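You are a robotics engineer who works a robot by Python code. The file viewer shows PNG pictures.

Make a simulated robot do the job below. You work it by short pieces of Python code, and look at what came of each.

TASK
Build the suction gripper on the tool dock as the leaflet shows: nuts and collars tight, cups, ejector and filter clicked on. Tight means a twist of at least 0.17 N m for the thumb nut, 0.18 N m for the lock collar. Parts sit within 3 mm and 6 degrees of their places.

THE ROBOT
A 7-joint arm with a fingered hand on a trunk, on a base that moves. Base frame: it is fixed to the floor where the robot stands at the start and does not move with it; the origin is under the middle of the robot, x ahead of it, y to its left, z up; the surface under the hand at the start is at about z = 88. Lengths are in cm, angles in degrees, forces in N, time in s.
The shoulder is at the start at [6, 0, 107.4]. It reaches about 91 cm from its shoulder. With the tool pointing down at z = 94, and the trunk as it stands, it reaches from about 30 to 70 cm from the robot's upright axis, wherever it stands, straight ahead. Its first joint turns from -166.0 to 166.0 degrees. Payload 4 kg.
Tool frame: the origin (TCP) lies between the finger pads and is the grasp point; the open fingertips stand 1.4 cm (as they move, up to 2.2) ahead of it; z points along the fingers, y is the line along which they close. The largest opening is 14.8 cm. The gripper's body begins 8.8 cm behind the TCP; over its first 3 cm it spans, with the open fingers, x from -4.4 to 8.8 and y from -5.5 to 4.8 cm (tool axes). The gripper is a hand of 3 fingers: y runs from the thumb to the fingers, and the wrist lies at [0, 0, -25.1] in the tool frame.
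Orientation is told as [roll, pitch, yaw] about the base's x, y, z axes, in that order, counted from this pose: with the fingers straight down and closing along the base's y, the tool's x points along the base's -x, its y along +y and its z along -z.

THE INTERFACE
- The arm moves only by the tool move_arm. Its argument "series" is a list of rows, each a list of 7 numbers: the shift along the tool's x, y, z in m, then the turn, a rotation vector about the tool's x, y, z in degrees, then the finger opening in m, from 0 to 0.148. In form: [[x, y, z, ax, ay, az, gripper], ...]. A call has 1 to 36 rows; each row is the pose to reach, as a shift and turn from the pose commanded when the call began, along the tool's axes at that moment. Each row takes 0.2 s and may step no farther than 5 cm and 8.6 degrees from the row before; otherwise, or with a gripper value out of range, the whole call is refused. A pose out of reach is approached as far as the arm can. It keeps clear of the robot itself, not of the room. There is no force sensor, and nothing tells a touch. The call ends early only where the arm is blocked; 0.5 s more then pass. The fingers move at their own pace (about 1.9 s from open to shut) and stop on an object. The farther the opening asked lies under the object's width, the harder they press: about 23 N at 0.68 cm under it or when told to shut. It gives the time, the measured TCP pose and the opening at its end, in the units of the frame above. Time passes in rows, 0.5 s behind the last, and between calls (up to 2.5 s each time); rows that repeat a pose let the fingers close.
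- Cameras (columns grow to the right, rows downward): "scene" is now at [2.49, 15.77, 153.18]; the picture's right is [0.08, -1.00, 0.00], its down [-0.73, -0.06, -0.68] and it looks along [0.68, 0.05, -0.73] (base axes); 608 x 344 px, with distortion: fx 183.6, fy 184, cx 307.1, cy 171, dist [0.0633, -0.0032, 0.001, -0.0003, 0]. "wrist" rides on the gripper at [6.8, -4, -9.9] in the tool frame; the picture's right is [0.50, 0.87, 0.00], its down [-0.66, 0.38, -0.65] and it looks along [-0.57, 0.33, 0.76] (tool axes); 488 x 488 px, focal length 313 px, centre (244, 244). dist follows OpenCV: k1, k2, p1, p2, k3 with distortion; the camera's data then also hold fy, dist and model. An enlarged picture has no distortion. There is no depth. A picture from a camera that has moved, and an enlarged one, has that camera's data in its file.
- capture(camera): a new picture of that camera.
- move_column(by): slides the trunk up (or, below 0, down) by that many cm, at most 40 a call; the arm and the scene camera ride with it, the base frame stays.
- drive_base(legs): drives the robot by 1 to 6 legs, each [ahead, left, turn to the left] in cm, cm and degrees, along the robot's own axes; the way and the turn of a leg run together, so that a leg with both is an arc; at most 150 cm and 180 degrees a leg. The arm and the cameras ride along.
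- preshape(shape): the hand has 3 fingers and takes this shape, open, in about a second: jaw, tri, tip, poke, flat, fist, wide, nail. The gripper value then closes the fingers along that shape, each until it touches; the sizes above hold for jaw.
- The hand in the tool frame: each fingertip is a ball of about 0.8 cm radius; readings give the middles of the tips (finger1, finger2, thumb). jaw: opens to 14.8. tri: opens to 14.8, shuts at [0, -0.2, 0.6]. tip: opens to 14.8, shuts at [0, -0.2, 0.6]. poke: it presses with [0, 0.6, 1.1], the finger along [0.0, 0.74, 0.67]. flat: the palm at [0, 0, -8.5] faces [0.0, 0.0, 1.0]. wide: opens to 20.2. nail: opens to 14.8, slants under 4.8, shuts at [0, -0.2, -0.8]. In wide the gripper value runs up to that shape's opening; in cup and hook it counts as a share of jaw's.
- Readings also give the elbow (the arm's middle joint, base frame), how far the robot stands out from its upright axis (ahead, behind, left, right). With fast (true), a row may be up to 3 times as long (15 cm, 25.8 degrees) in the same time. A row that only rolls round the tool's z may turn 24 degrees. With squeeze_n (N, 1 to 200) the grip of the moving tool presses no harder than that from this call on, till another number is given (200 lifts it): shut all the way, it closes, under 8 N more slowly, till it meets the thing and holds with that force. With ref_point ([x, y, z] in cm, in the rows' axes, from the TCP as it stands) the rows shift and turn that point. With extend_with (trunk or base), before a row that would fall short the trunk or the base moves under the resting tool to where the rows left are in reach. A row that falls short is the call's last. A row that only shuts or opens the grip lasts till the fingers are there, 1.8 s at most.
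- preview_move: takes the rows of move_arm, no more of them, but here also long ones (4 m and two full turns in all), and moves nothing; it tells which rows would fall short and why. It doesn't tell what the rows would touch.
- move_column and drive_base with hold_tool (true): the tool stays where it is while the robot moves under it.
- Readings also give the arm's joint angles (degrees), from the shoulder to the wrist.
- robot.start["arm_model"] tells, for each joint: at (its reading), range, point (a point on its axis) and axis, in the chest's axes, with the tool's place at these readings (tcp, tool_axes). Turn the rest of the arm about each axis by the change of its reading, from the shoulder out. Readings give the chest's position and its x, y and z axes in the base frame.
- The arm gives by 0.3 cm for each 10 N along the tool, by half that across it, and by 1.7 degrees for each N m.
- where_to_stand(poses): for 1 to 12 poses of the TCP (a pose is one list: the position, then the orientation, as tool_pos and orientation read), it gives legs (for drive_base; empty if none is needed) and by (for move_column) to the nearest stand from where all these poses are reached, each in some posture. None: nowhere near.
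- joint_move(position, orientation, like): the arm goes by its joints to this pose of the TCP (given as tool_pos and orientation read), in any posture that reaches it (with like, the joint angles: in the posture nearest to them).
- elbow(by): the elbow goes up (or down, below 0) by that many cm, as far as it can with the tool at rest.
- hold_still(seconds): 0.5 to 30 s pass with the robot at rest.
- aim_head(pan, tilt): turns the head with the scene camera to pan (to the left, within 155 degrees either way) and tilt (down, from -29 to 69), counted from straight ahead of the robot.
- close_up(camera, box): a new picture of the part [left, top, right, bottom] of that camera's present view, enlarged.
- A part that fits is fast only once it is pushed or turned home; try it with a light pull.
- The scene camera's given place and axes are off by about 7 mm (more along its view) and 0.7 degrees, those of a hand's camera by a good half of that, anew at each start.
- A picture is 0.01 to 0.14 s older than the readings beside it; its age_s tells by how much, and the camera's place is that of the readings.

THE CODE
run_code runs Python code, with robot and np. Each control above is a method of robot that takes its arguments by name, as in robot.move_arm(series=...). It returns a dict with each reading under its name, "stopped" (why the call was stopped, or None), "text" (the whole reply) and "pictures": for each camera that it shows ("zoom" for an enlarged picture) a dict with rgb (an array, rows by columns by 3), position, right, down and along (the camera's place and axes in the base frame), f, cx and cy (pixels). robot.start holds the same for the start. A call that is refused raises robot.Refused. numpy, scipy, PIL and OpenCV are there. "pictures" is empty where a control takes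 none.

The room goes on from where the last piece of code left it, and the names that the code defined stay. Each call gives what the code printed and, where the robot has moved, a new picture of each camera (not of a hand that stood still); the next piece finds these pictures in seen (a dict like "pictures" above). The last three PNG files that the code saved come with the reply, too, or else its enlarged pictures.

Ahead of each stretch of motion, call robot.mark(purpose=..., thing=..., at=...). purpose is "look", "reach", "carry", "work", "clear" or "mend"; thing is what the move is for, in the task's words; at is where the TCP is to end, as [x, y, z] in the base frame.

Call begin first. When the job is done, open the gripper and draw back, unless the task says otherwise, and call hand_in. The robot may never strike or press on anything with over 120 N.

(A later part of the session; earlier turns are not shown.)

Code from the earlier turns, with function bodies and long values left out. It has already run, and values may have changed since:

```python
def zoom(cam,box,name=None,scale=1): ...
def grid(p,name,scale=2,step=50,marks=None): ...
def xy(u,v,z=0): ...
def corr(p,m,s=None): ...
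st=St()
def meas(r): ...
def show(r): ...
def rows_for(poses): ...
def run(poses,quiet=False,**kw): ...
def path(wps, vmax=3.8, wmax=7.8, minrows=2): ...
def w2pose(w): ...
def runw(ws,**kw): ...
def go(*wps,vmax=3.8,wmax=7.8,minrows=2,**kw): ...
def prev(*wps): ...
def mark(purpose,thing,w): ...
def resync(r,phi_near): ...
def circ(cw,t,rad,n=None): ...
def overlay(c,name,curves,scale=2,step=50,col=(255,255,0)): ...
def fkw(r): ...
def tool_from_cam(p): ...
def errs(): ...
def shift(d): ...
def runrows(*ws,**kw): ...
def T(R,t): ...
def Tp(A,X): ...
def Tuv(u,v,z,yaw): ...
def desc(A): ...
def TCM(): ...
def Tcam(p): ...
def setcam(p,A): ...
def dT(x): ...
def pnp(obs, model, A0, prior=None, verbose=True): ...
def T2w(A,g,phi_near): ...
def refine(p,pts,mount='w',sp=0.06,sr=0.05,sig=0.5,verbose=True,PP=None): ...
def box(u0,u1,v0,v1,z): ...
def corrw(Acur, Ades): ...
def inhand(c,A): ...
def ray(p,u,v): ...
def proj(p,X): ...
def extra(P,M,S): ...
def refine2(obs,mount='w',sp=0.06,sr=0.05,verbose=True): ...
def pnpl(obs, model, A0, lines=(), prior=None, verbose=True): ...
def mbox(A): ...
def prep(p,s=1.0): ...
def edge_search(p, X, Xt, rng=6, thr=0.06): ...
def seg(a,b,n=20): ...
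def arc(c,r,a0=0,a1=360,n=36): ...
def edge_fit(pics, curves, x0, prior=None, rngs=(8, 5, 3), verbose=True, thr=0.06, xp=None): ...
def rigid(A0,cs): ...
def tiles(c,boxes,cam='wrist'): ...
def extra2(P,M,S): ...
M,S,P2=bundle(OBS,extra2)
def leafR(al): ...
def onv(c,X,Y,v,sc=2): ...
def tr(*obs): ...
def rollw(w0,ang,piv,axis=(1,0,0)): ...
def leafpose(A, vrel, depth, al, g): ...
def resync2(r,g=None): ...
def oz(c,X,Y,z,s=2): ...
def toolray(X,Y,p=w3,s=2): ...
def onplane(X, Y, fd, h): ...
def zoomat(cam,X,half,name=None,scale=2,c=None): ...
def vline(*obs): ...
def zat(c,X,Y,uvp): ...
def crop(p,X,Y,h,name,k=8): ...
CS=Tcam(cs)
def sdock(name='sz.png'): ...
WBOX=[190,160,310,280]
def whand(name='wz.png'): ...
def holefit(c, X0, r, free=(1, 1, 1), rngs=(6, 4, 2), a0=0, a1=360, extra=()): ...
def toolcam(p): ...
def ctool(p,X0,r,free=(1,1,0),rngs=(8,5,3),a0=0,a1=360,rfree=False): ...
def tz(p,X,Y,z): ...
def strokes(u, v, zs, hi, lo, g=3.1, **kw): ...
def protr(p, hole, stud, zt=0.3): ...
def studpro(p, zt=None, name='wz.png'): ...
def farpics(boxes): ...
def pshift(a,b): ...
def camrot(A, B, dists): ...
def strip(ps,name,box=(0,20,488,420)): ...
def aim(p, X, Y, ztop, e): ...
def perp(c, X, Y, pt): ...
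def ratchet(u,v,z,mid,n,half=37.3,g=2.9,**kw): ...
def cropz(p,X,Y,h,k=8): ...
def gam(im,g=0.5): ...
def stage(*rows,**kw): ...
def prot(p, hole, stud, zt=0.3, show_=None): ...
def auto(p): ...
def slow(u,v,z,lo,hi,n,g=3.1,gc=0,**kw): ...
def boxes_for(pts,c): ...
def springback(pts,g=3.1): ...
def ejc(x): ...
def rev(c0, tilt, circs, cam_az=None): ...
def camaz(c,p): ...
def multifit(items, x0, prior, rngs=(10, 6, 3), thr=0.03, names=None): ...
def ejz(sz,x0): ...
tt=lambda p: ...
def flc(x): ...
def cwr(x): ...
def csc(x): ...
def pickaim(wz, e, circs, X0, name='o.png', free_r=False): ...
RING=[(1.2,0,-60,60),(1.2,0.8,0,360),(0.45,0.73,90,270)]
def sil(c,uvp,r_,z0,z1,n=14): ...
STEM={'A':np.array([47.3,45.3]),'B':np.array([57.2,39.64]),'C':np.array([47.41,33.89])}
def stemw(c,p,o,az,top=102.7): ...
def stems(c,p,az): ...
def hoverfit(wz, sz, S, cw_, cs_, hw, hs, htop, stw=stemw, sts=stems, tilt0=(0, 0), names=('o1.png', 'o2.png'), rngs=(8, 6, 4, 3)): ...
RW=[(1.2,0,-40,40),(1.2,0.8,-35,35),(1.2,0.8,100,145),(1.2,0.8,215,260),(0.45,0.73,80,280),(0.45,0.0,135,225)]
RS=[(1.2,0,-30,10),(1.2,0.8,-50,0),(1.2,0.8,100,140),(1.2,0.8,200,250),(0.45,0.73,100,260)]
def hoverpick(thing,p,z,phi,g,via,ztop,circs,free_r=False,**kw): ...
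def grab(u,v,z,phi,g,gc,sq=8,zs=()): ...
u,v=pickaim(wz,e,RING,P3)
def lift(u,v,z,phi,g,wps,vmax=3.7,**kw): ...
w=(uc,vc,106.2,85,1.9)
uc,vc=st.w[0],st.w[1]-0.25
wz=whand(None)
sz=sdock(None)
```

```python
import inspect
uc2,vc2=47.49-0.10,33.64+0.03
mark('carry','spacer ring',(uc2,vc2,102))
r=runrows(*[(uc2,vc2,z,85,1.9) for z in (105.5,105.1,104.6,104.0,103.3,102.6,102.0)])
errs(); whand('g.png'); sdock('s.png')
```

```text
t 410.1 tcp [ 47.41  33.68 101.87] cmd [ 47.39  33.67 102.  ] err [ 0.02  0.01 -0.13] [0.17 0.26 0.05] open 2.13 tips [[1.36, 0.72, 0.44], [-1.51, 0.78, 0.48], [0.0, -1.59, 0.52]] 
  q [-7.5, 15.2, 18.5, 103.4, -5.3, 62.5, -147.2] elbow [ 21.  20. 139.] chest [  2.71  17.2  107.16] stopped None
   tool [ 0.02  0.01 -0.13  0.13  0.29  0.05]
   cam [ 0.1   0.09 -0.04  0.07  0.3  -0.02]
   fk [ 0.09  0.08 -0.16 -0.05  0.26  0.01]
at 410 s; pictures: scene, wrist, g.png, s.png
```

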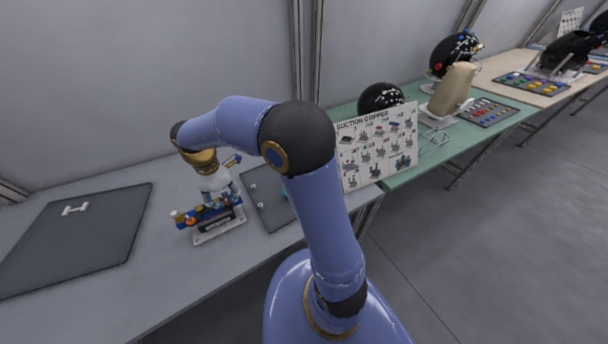

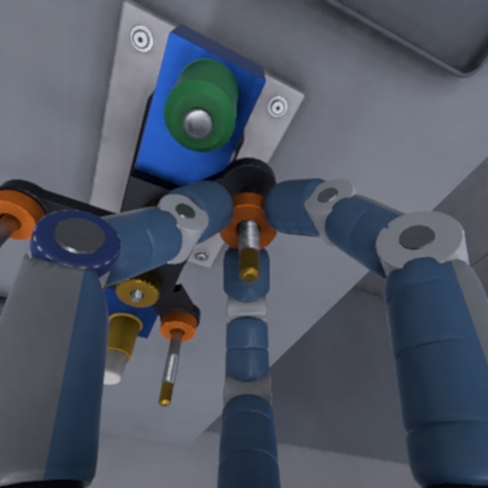

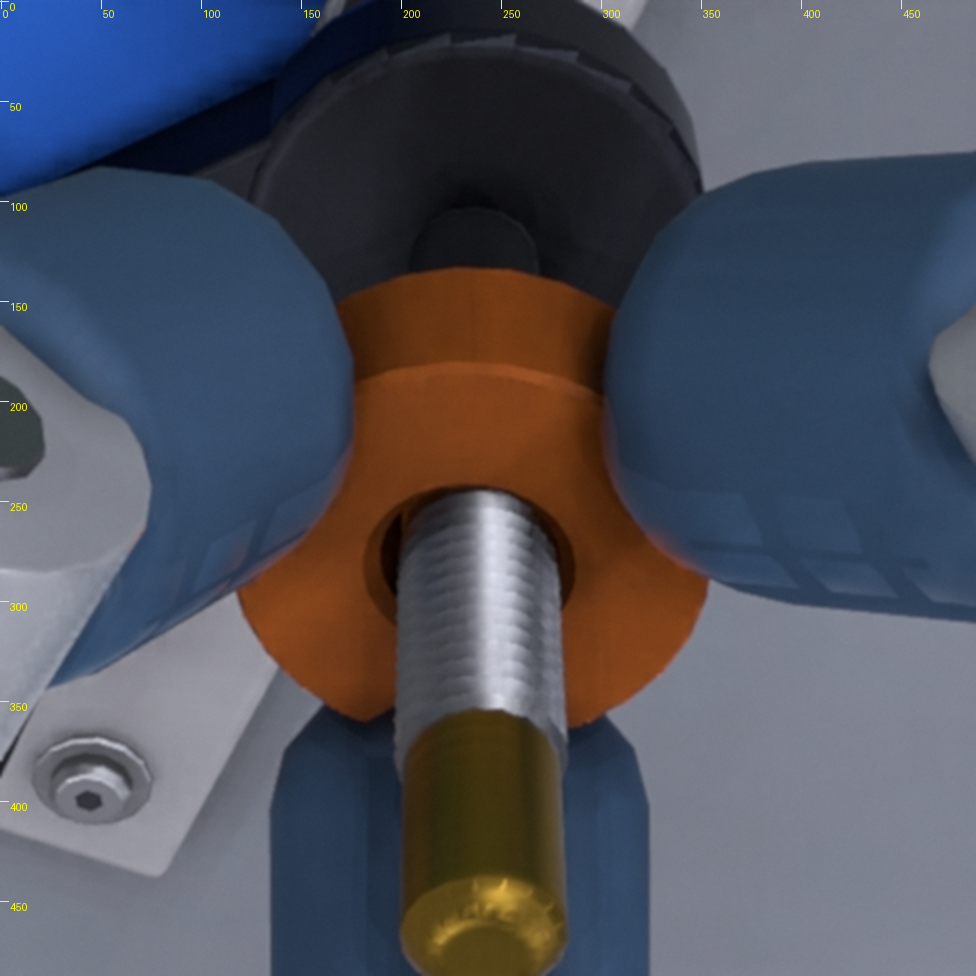

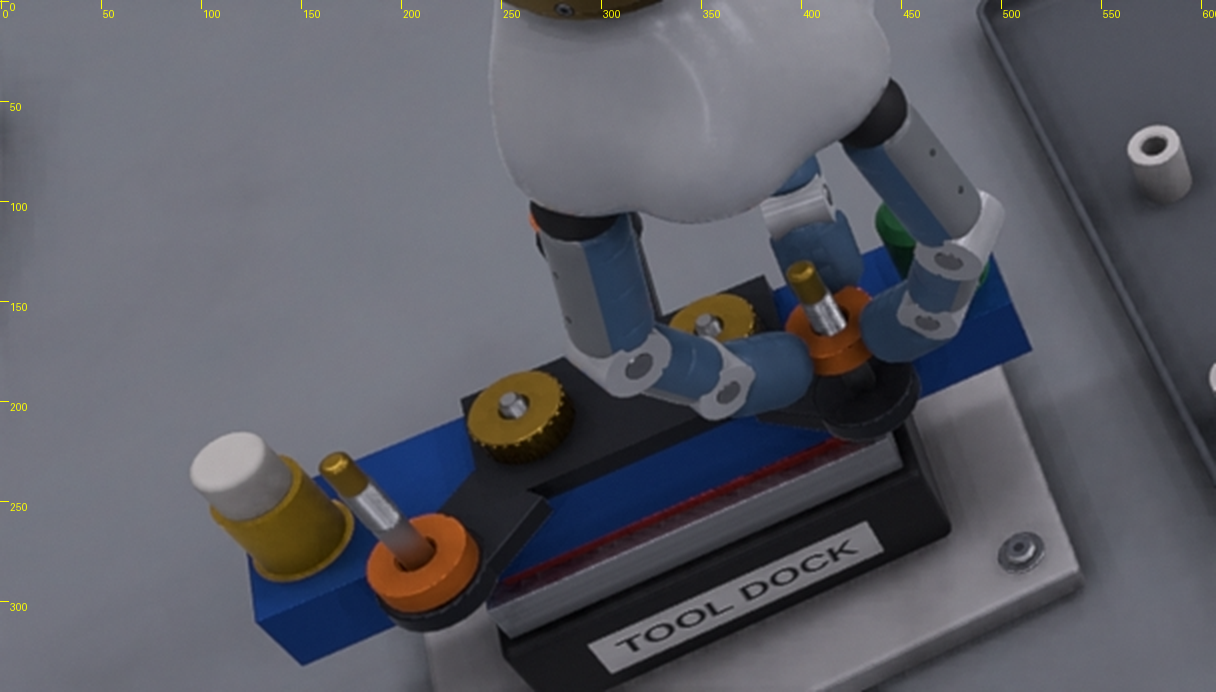

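```python
print(RING,RW,RS)
z1=zoomat('scene',xy(52,20,89.5),30,name='a.png')
```

```text
[(1.2, 0, -60, 60), (1.2, 0.8, 0, 360), (0.45, 0.73, 90, 270)] [(1.2, 0, -40, 40), (1.2, 0.8, -35, 35), (1.2, 0.8, 100, 145), (1.2, 0.8, 215, 260), (0.45, 0.73, 80, 280), (0.45, 0.0, 135, 225)] [(1.2, 0, -30, 10), (1.2, 0.8, -50, 0), (1.2, 0.8, 100, 140), (1.2, 0.8, 200, 250), (0.45, 0.73, 100, 260)]
at 410 s; pictures: a.png
```

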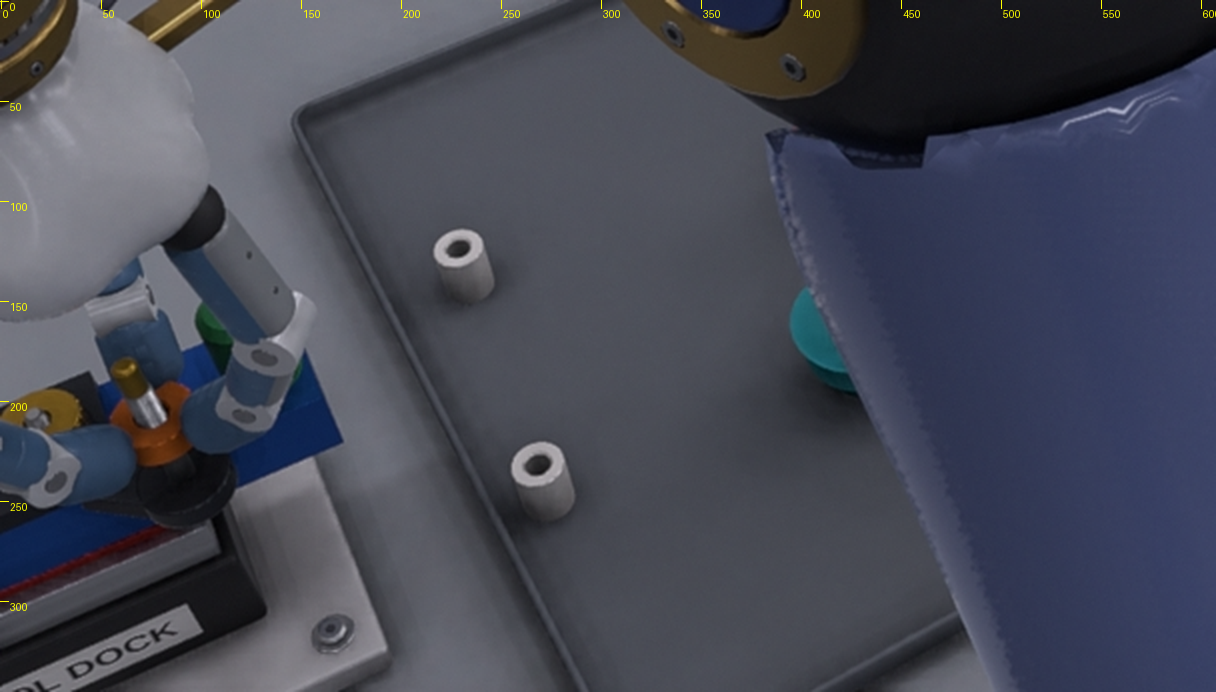

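```python
c1=corr(z1,M['s'])
print(oz(c1,458,247,90.7),oz(c1,537,463,90.7))
for X0 in (oz(c1,458,247,90.7),oz(c1,537,463,90.7)):
    az=camaz(c1,X0)
    cur=lambda x:rev([x[0],x[1],88.7],(0,0),[(x[2],0,-70,70),(x[2],x[3],0,360),(x[4],x[3],0,360)],az)+sil(c1,x[:2],x[2],88.9,88.5+x[3],8)
    x=multifit([(c1,cur)],[X0[0],X0[1],0.85,2.0,0.45],[1,1,1,1,1],rngs=(14,8,5,3),names=['o.png']); print(x.round(3))
print(M['s'], CS)
```

```text
[58.4  23.21 90.7 ] [47.89 23.97 90.7 ]
  fit n 122 inliers 115
[57.991 23.244  0.889  2.372  0.415]
  fit n 123 inliers 120
[47.72  23.977  0.895  2.131  0.424]
[-0.11581058  0.25377016 -0.60079762  0.07165332  0.12739282 -0.14981896] [[ -0.64463205  -0.55945193   0.52102117   8.49951075]
 [ -0.76448482   0.46858341  -0.44271045  27.27267198]
 [  0.00353334  -0.68369812  -0.72975639 153.36566576]
 [  0.           0.           0.           1.        ]]
at 410 s; pictures: o.png
```

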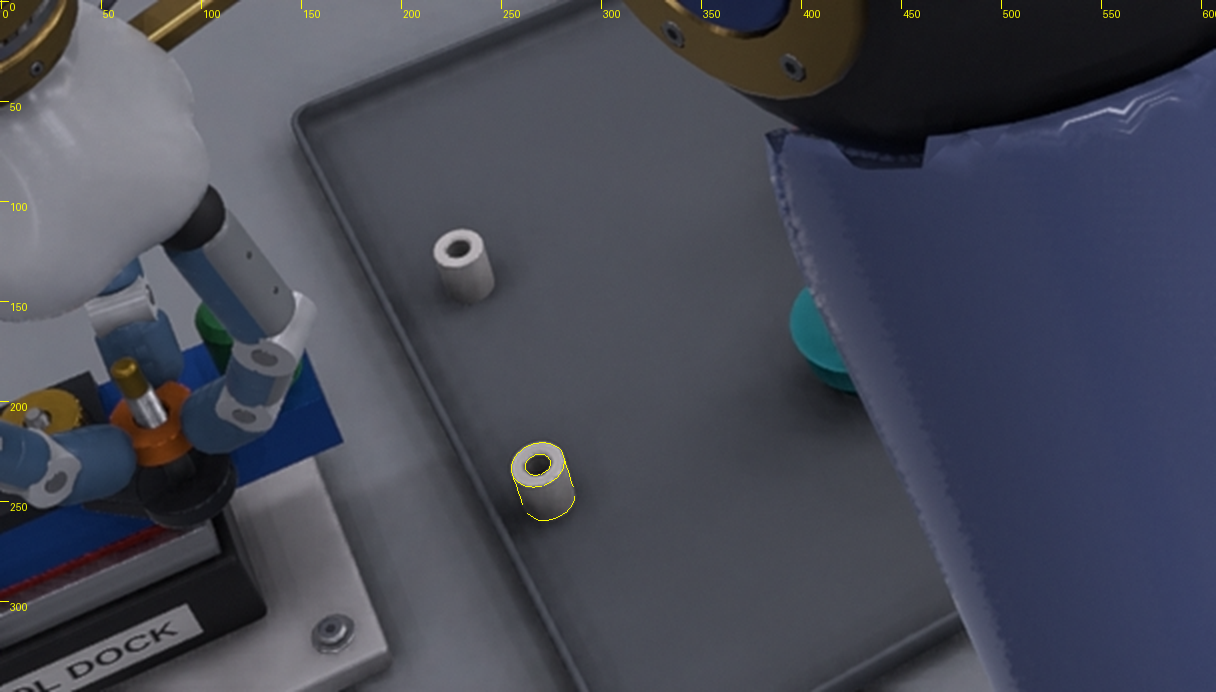

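```python
mark('clear','spacer ring',(uc2,vc2,106.3))
r=runrows((uc2,vc2,101.4,85,1.9),(uc2,vc2,101.1,85,1.9),(uc2,vc2,101.1,85,3.0),quiet=True)
whand('g.png')
SLV=[(0.9,0,-60,60),(0.9,2.15,0,360),(0.43,2.15,0,360)]
P=(47.74,23.97)
wz,e=hoverpick('sleeve',P,93.6,80,2.8,[(uc2,vc2,104.3,85,3.0),(47.4,32.6,106.6,84.5,3.0),(47.5,26.3,105.0,82,2.8),(47.64,24.1,99.5,80,2.8)],90.85,SLV)
sdock('s.png')
print(pickaim(wz,e,SLV,P,free_r=True))
```

```text
t 414.0 tcp [47.75 24.17 93.42] cmd [47.64 23.92 93.6 ] err [ 0.11  0.25 -0.18] [0.29 0.21 0.05] open 2.77 tips [[1.9, 1.12, 0.62], [-1.81, 1.08, 0.66], [0.1, -2.16, 0.53]] 
  q [-1.2, 18.3, 10.4, 115.6, -4.3, 46.5, -156.0] elbow [ 23.  18. 138.] chest [  2.71  17.2  107.2 ] stopped None
   tool [ 0.11  0.25 -0.18  0.25  0.26  0.05]
   cam [ 0.23  0.26 -0.15  0.17  0.19 -0.08]
   fk [ 0.25  0.31 -0.26  0.11  0.07 -0.01]
  fit n 104 inliers 80
  part [47.868 24.083  0.994  1.016]
  in tool [ 0.1  -0.02  2.55] move [ 0.05 -0.11]
(np.float64(47.68892058350313), np.float64(23.812106784067318))
at 414 s; pictures: scene, wrist, wf.png, s.png, o.png
```

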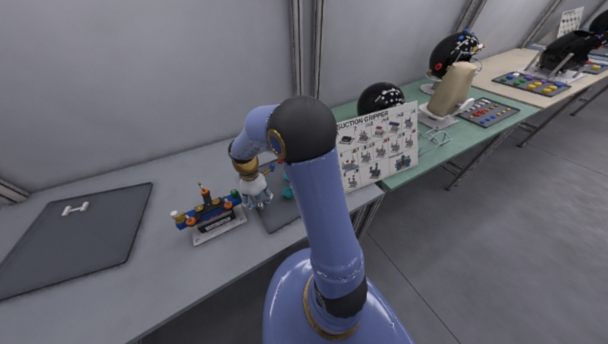

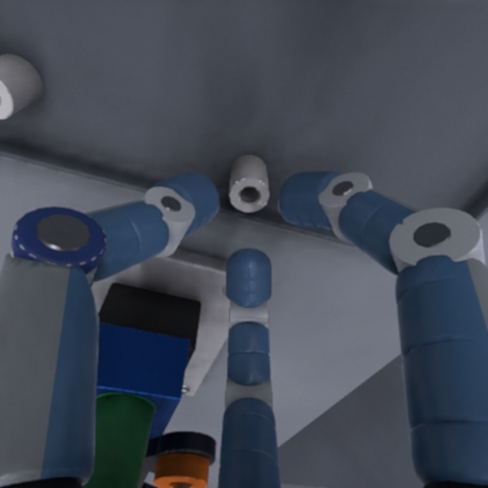

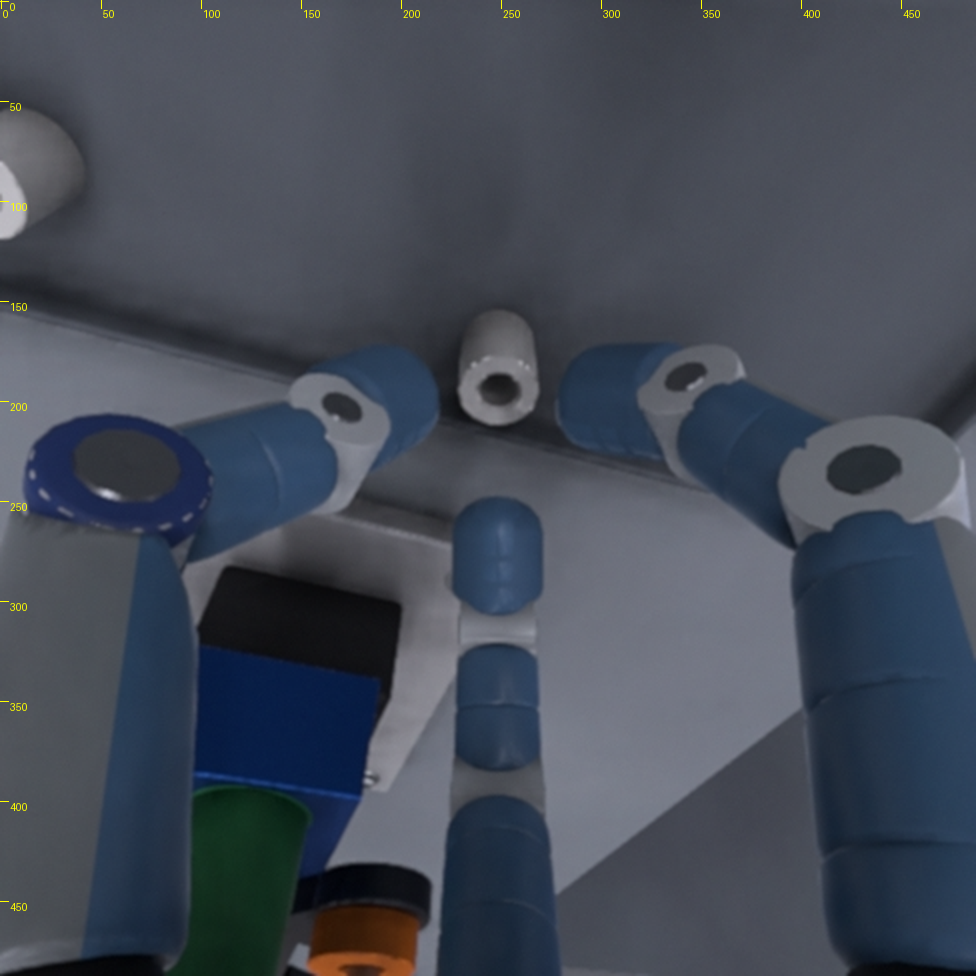

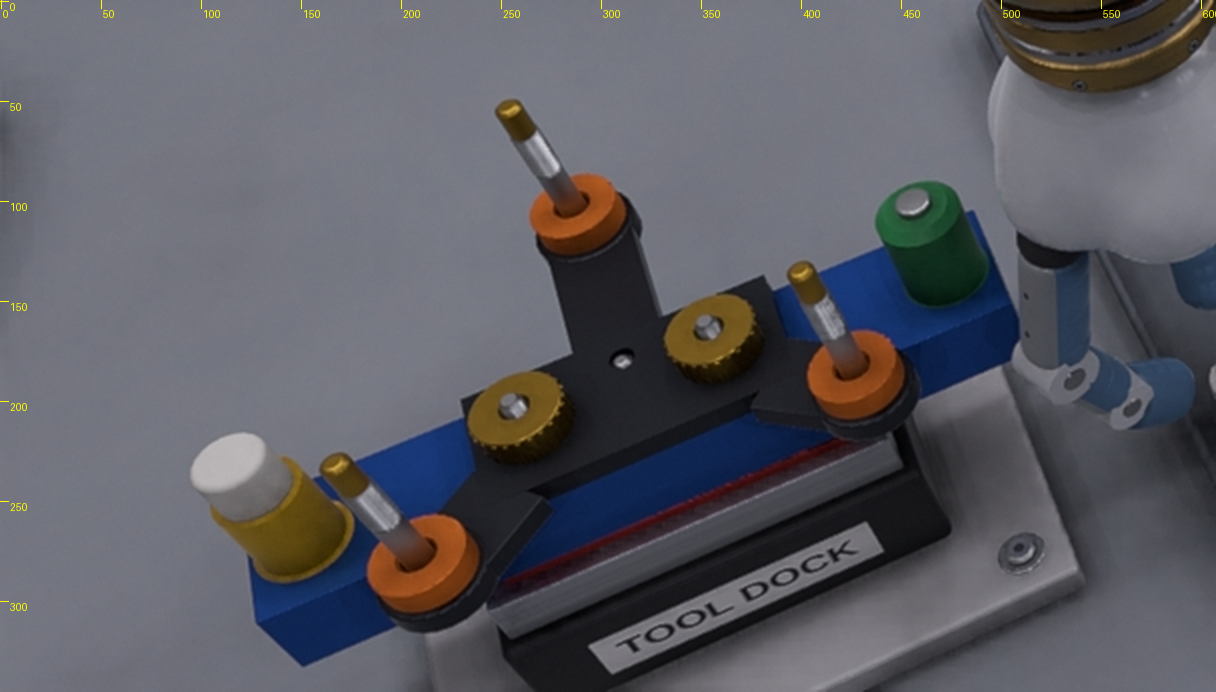

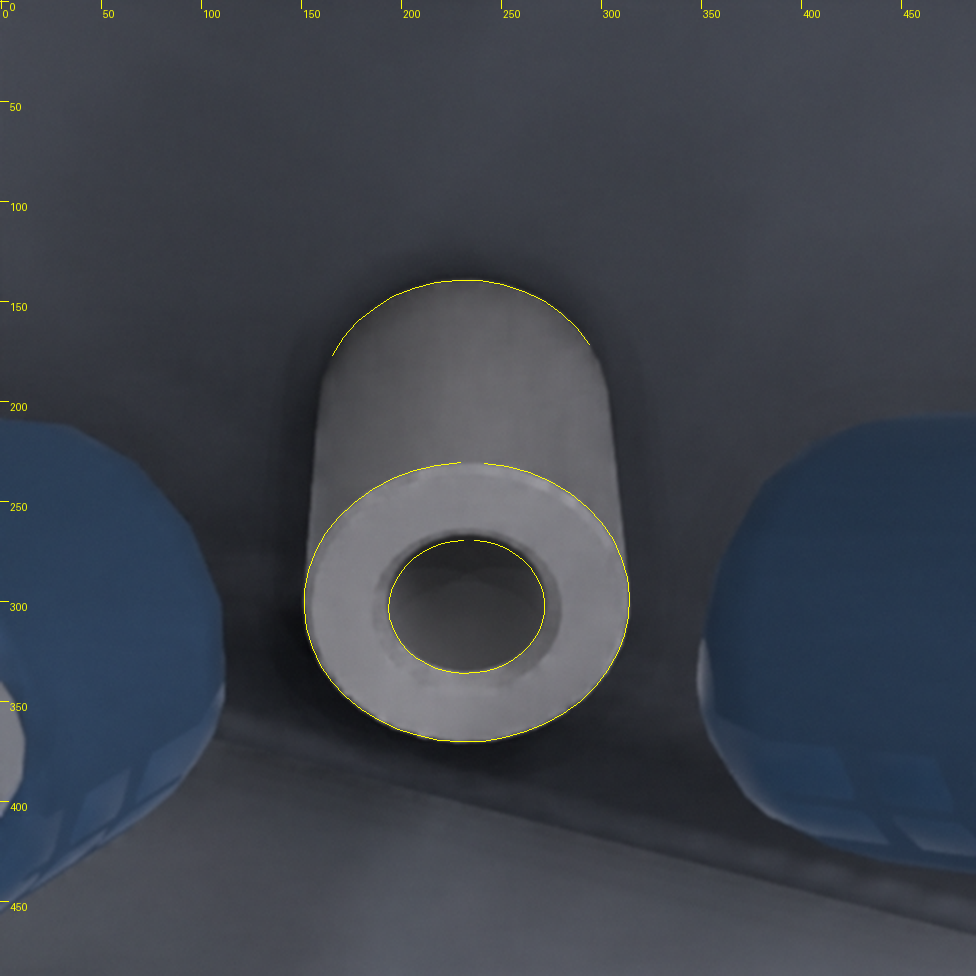

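```python
SLV=[(0.9,0,-60,60),(0.9,2.2,0,360),(0.44,2.13,90,270)]
us,vs=47.68,23.84
mark('reach','sleeve',(us,vs,91.05))
r=go((us,vs,92.2,80,2.8),(us,vs,91.05,80,2.7),vmax=1.3)
wz=whand('g.png'); e=errs(); print(pickaim(wz,e,SLV,(47.87,24.08)))
```

```text
t 414.9 tcp [47.67 23.99 91.  ] cmd [47.68 23.84 91.05] err [-0.01  0.15 -0.05] [0.35 0.09 0.15] open 2.77 tips [[1.9, 1.12, 0.62], [-1.75, 1.11, 0.5], [0.1, -2.16, 0.53]] 
  q [-1.2, 20.9, 10.2, 117.1, -5.0, 42.5, -155.6] elbow [ 24.  18. 138.] chest [  2.68  17.21 107.21] stopped None
   tool [-0.01  0.15 -0.05  0.33  0.15  0.15]
   cam [0.08 0.21 0.03 0.24 0.09 0.07]
   fk [ 0.09  0.28 -0.13  0.21  0.11 -0.02]
  fit n 82 inliers 63
  part [47.872 24.047  0.989  0.995]
  in tool [-0.01 -0.11  0.1 ] move [ 0.16 -0.02]
(np.float64(47.84364819573442), np.float64(23.822149438775522))
at 415 s; pictures: scene, wrist, g.png, o.png
```

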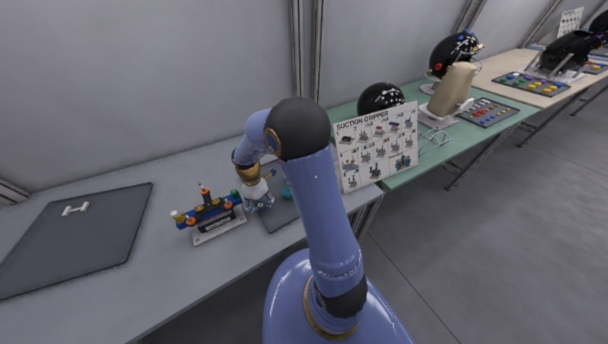

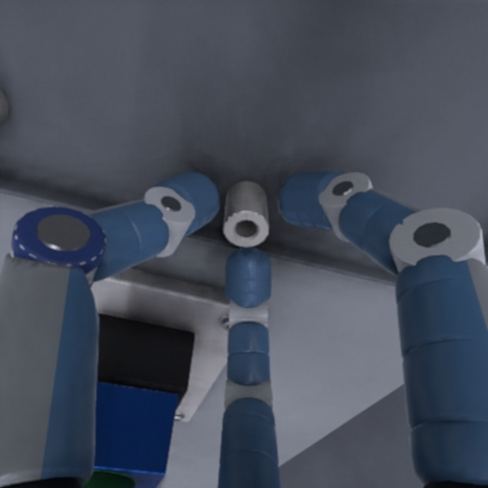

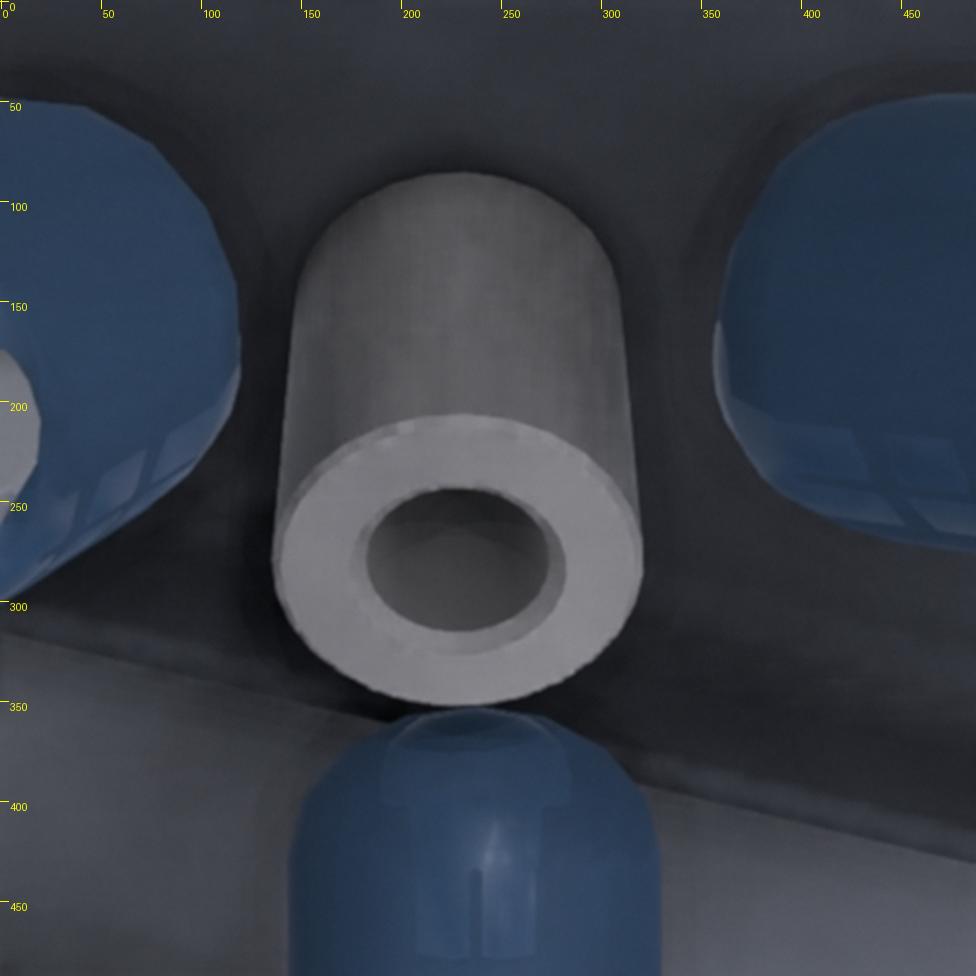

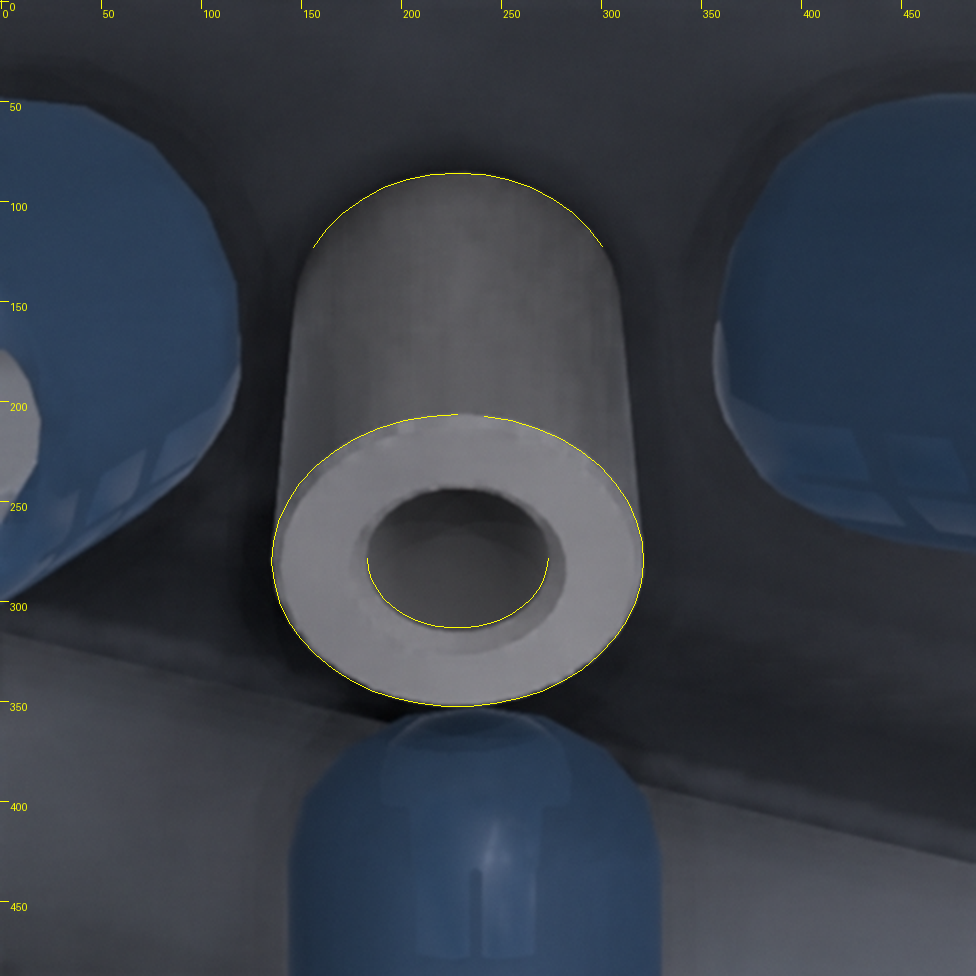

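```python
us,vs=47.80,23.83
r=runrows((us,vs,91.0,80,2.7),(us,vs,91.0,80,2.4),(us,vs,91.0,80,1.35),squeeze_n=8)
wz=whand('g.png'); print(STEM)
```

```text
t 416.1 tcp [47.88 23.89 90.77] cmd [47.8  23.83 91.  ] err [ 0.08  0.06 -0.23] [0.26 0.12 0.15] open 2.36 tips [[1.27, 0.68, 0.41], [-1.37, 0.76, 0.32], [0.01, -1.53, 0.4]] 
  q [-1.2, 21.2, 10.1, 116.9, -5.2, 42.4, -155.5] elbow [ 24.  18. 137.] chest [  2.71  17.2  107.19] stopped None
{'A': array([47.3, 45.3]), 'B': array([57.2 , 39.64]), 'C': array([47.41, 33.89])}
at 416 s; pictures: scene, wrist, g.png
```

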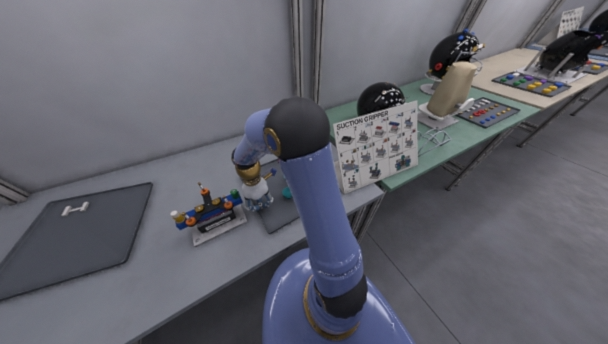

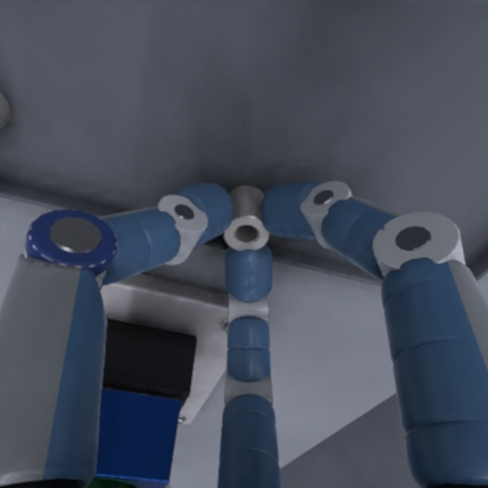

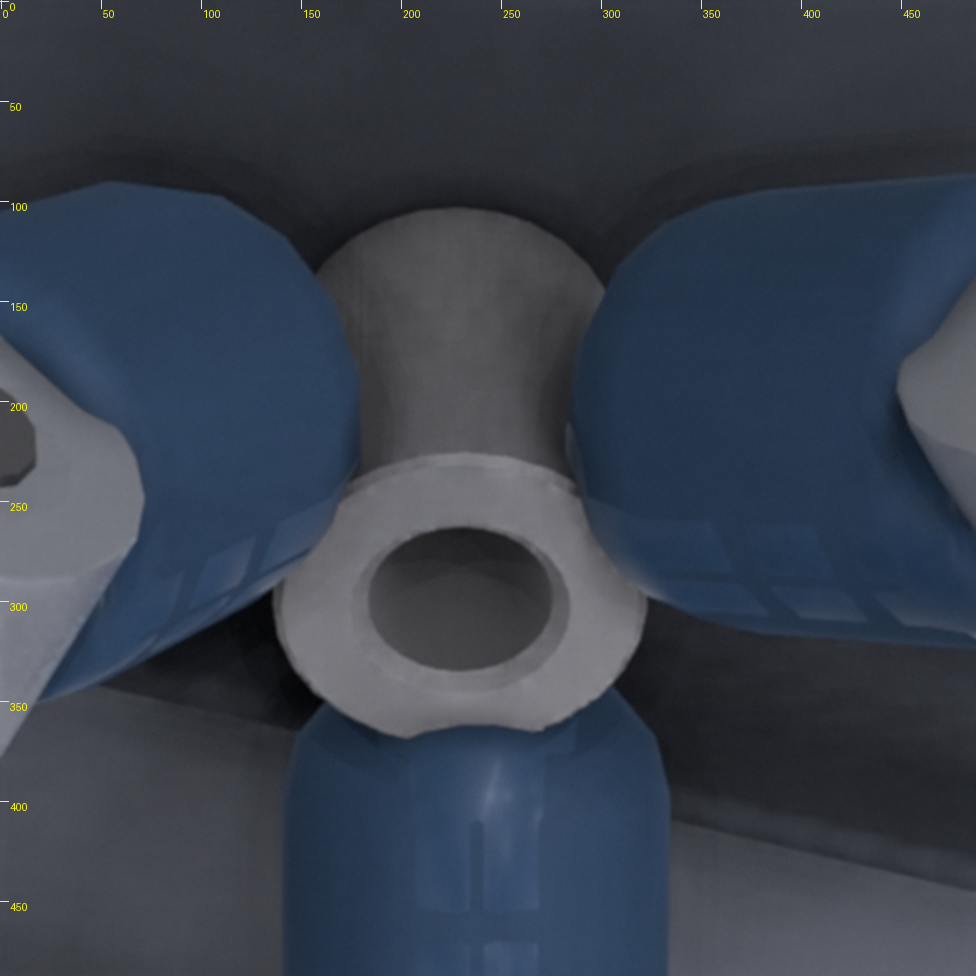

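```python
ua,va=STEM['A']+np.array([-0.05,-0.2])
mark('carry','sleeve',(ua,va,106.9))
r=lift(us,vs,91.0,80,1.35,[(47.7,24.2,100,81,1.35),(47.5,27.5,106.6,83,1.35),(47.3,34,108,85,1.35),(47.25,42.5,107.7,85,1.35),(ua,va,106.9,85,1.35)])
e=errs(); wz=whand('g.png'); sz=zoomat('scene',xy(*STEM['A'],104.5),14,name='s.png')
```

```text
t 419.3 tcp [ 47.15  45.21 106.88] cmd [ 47.25  45.1  106.9 ] err [-0.1   0.11 -0.02] [0.05 0.19 0.05] open 2.24 tips [[1.27, 0.68, 0.41], [-1.27, 0.85, 0.41], [0.01, -1.53, 0.4]] 
  q [-20.0, 22.5, 22.0, 84.5, -8.3, 74.7, -132.5] elbow [ 24.  24. 137.] chest [  2.71  17.22 107.2 ] stopped None
   tool [-0.1   0.11 -0.02  0.02  0.2   0.05]
   cam [-0.08  0.25  0.09  0.15  0.34 -0.06]
   fk [-0.04  0.31 -0.03  0.13  0.2   0.12]
at 419 s; pictures: scene, wrist, g.png, s.png
```

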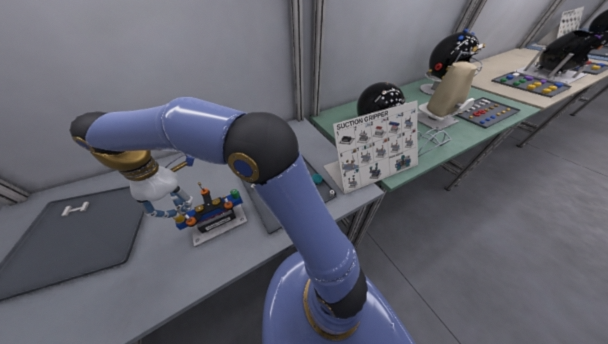

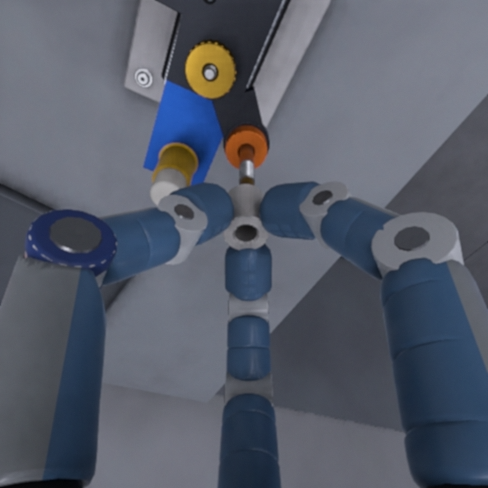

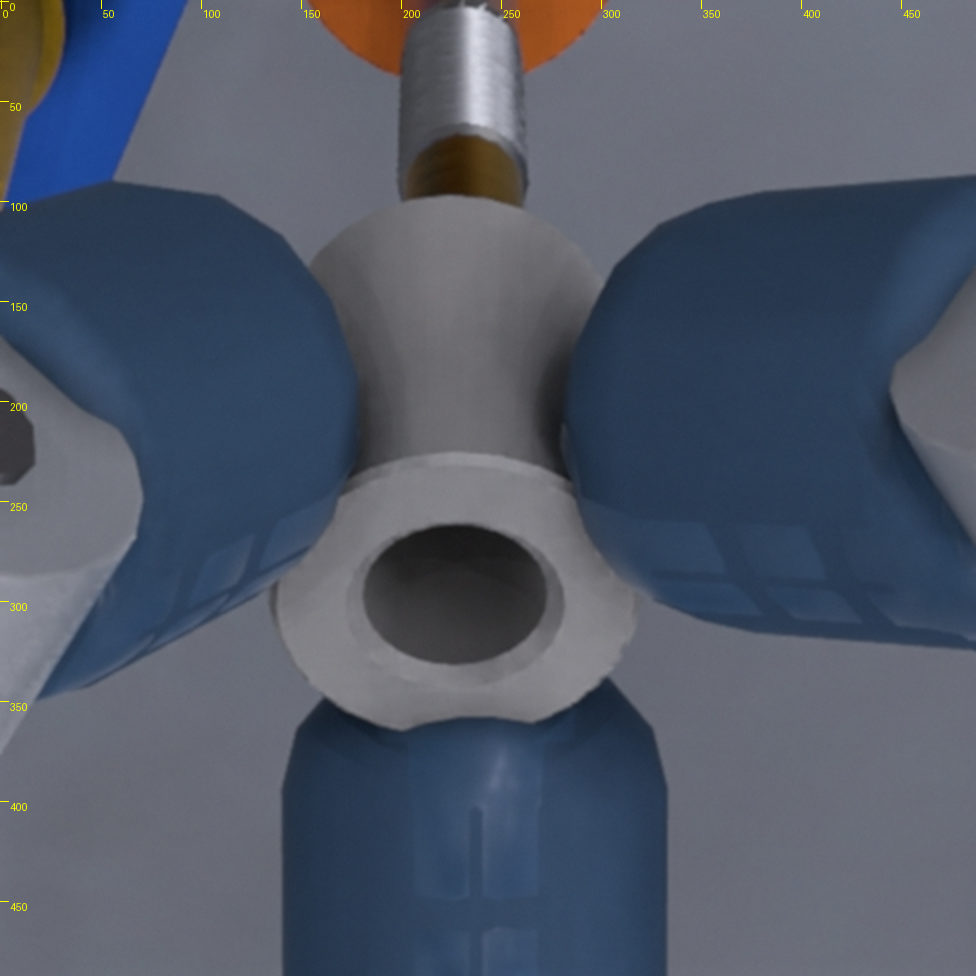

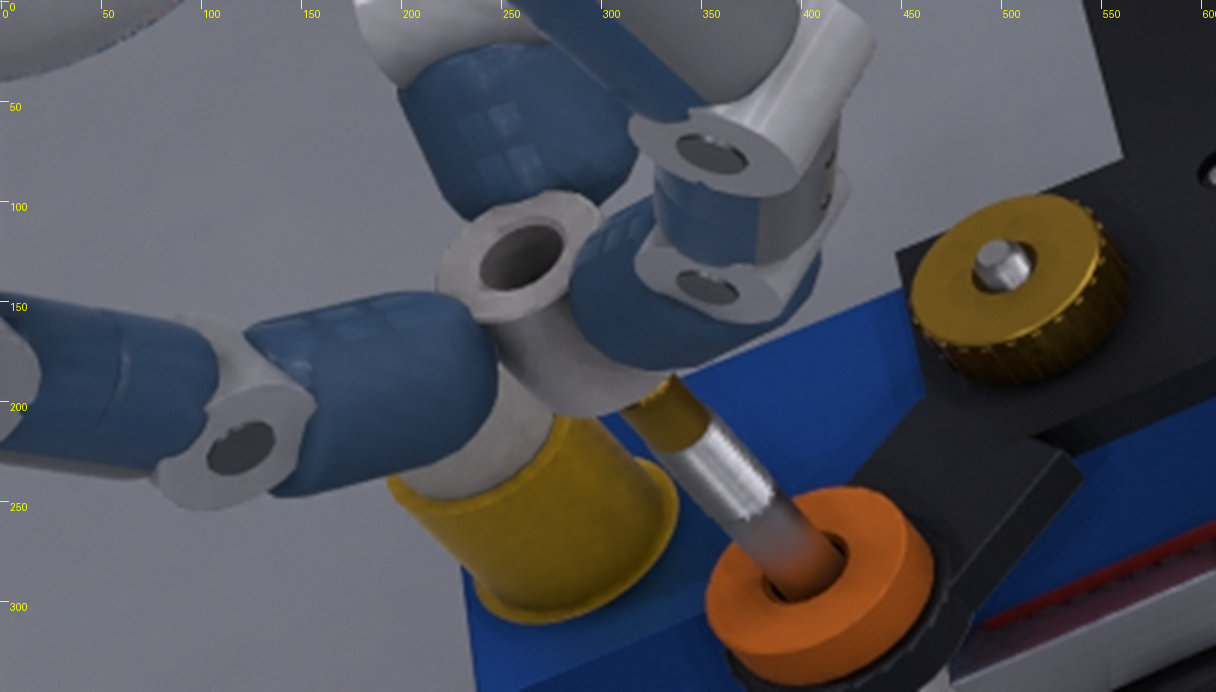

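```python
SW=[(0.9,0,-45,45),(0.9,2.2,-30,30),(0.9,2.2,100,140),(0.9,2.2,220,260),(0.45,2.13,80,280),(0.52,2.2,-60,60)]
SS=[(0.9,0,-60,25),(0.9,2.2,-60,5),(0.9,2.2,100,140),(0.9,2.2,190,250),(0.45,2.13,100,260)]
sc=corr(sz,M['s'])
x=hoverfit(wz,sc,STEM['A'],SW,SS,(456,598),(522,257),2.2)
```

```text
fit n 34 inliers 20
  fit n 180 inliers 108
  foot [ 47.28  45.54 104.75] lean [-3. -7.] stem [47.28 45.27] wrist off [-0.15  0.27 -0.59] | offset at foot [-0.004  0.271]
at 419 s; pictures: fit.png
```

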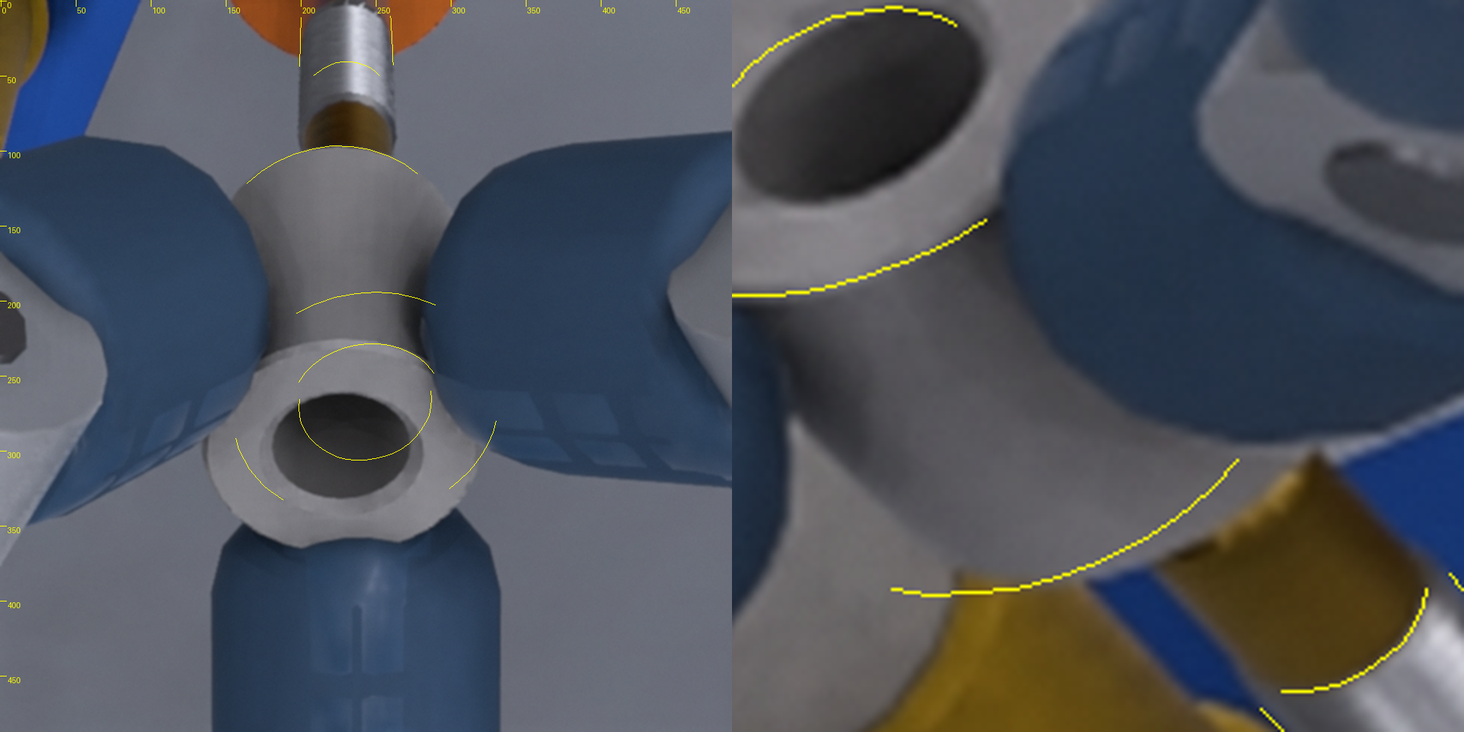

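```python
print(WBOX)
WB2=[192,146,302,256]
wz=zoom('wrist',WB2); grid(wz,'g.png',2)
cw=corr(wz,M['w']); aw=camaz(cw,STEM['A'])
for o in ([0,0,0],):
    overlay(cw,'o.png',[c[0] for c in stemw(cw,STEM['A'],np.array(o,float),aw)+rev([*STEM['A'],98.4],(0,0),[(1.2,0.8,0,360)],aw)])
```

```text
[190, 160, 310, 280]
at 419 s; pictures: g.png, o.png
```

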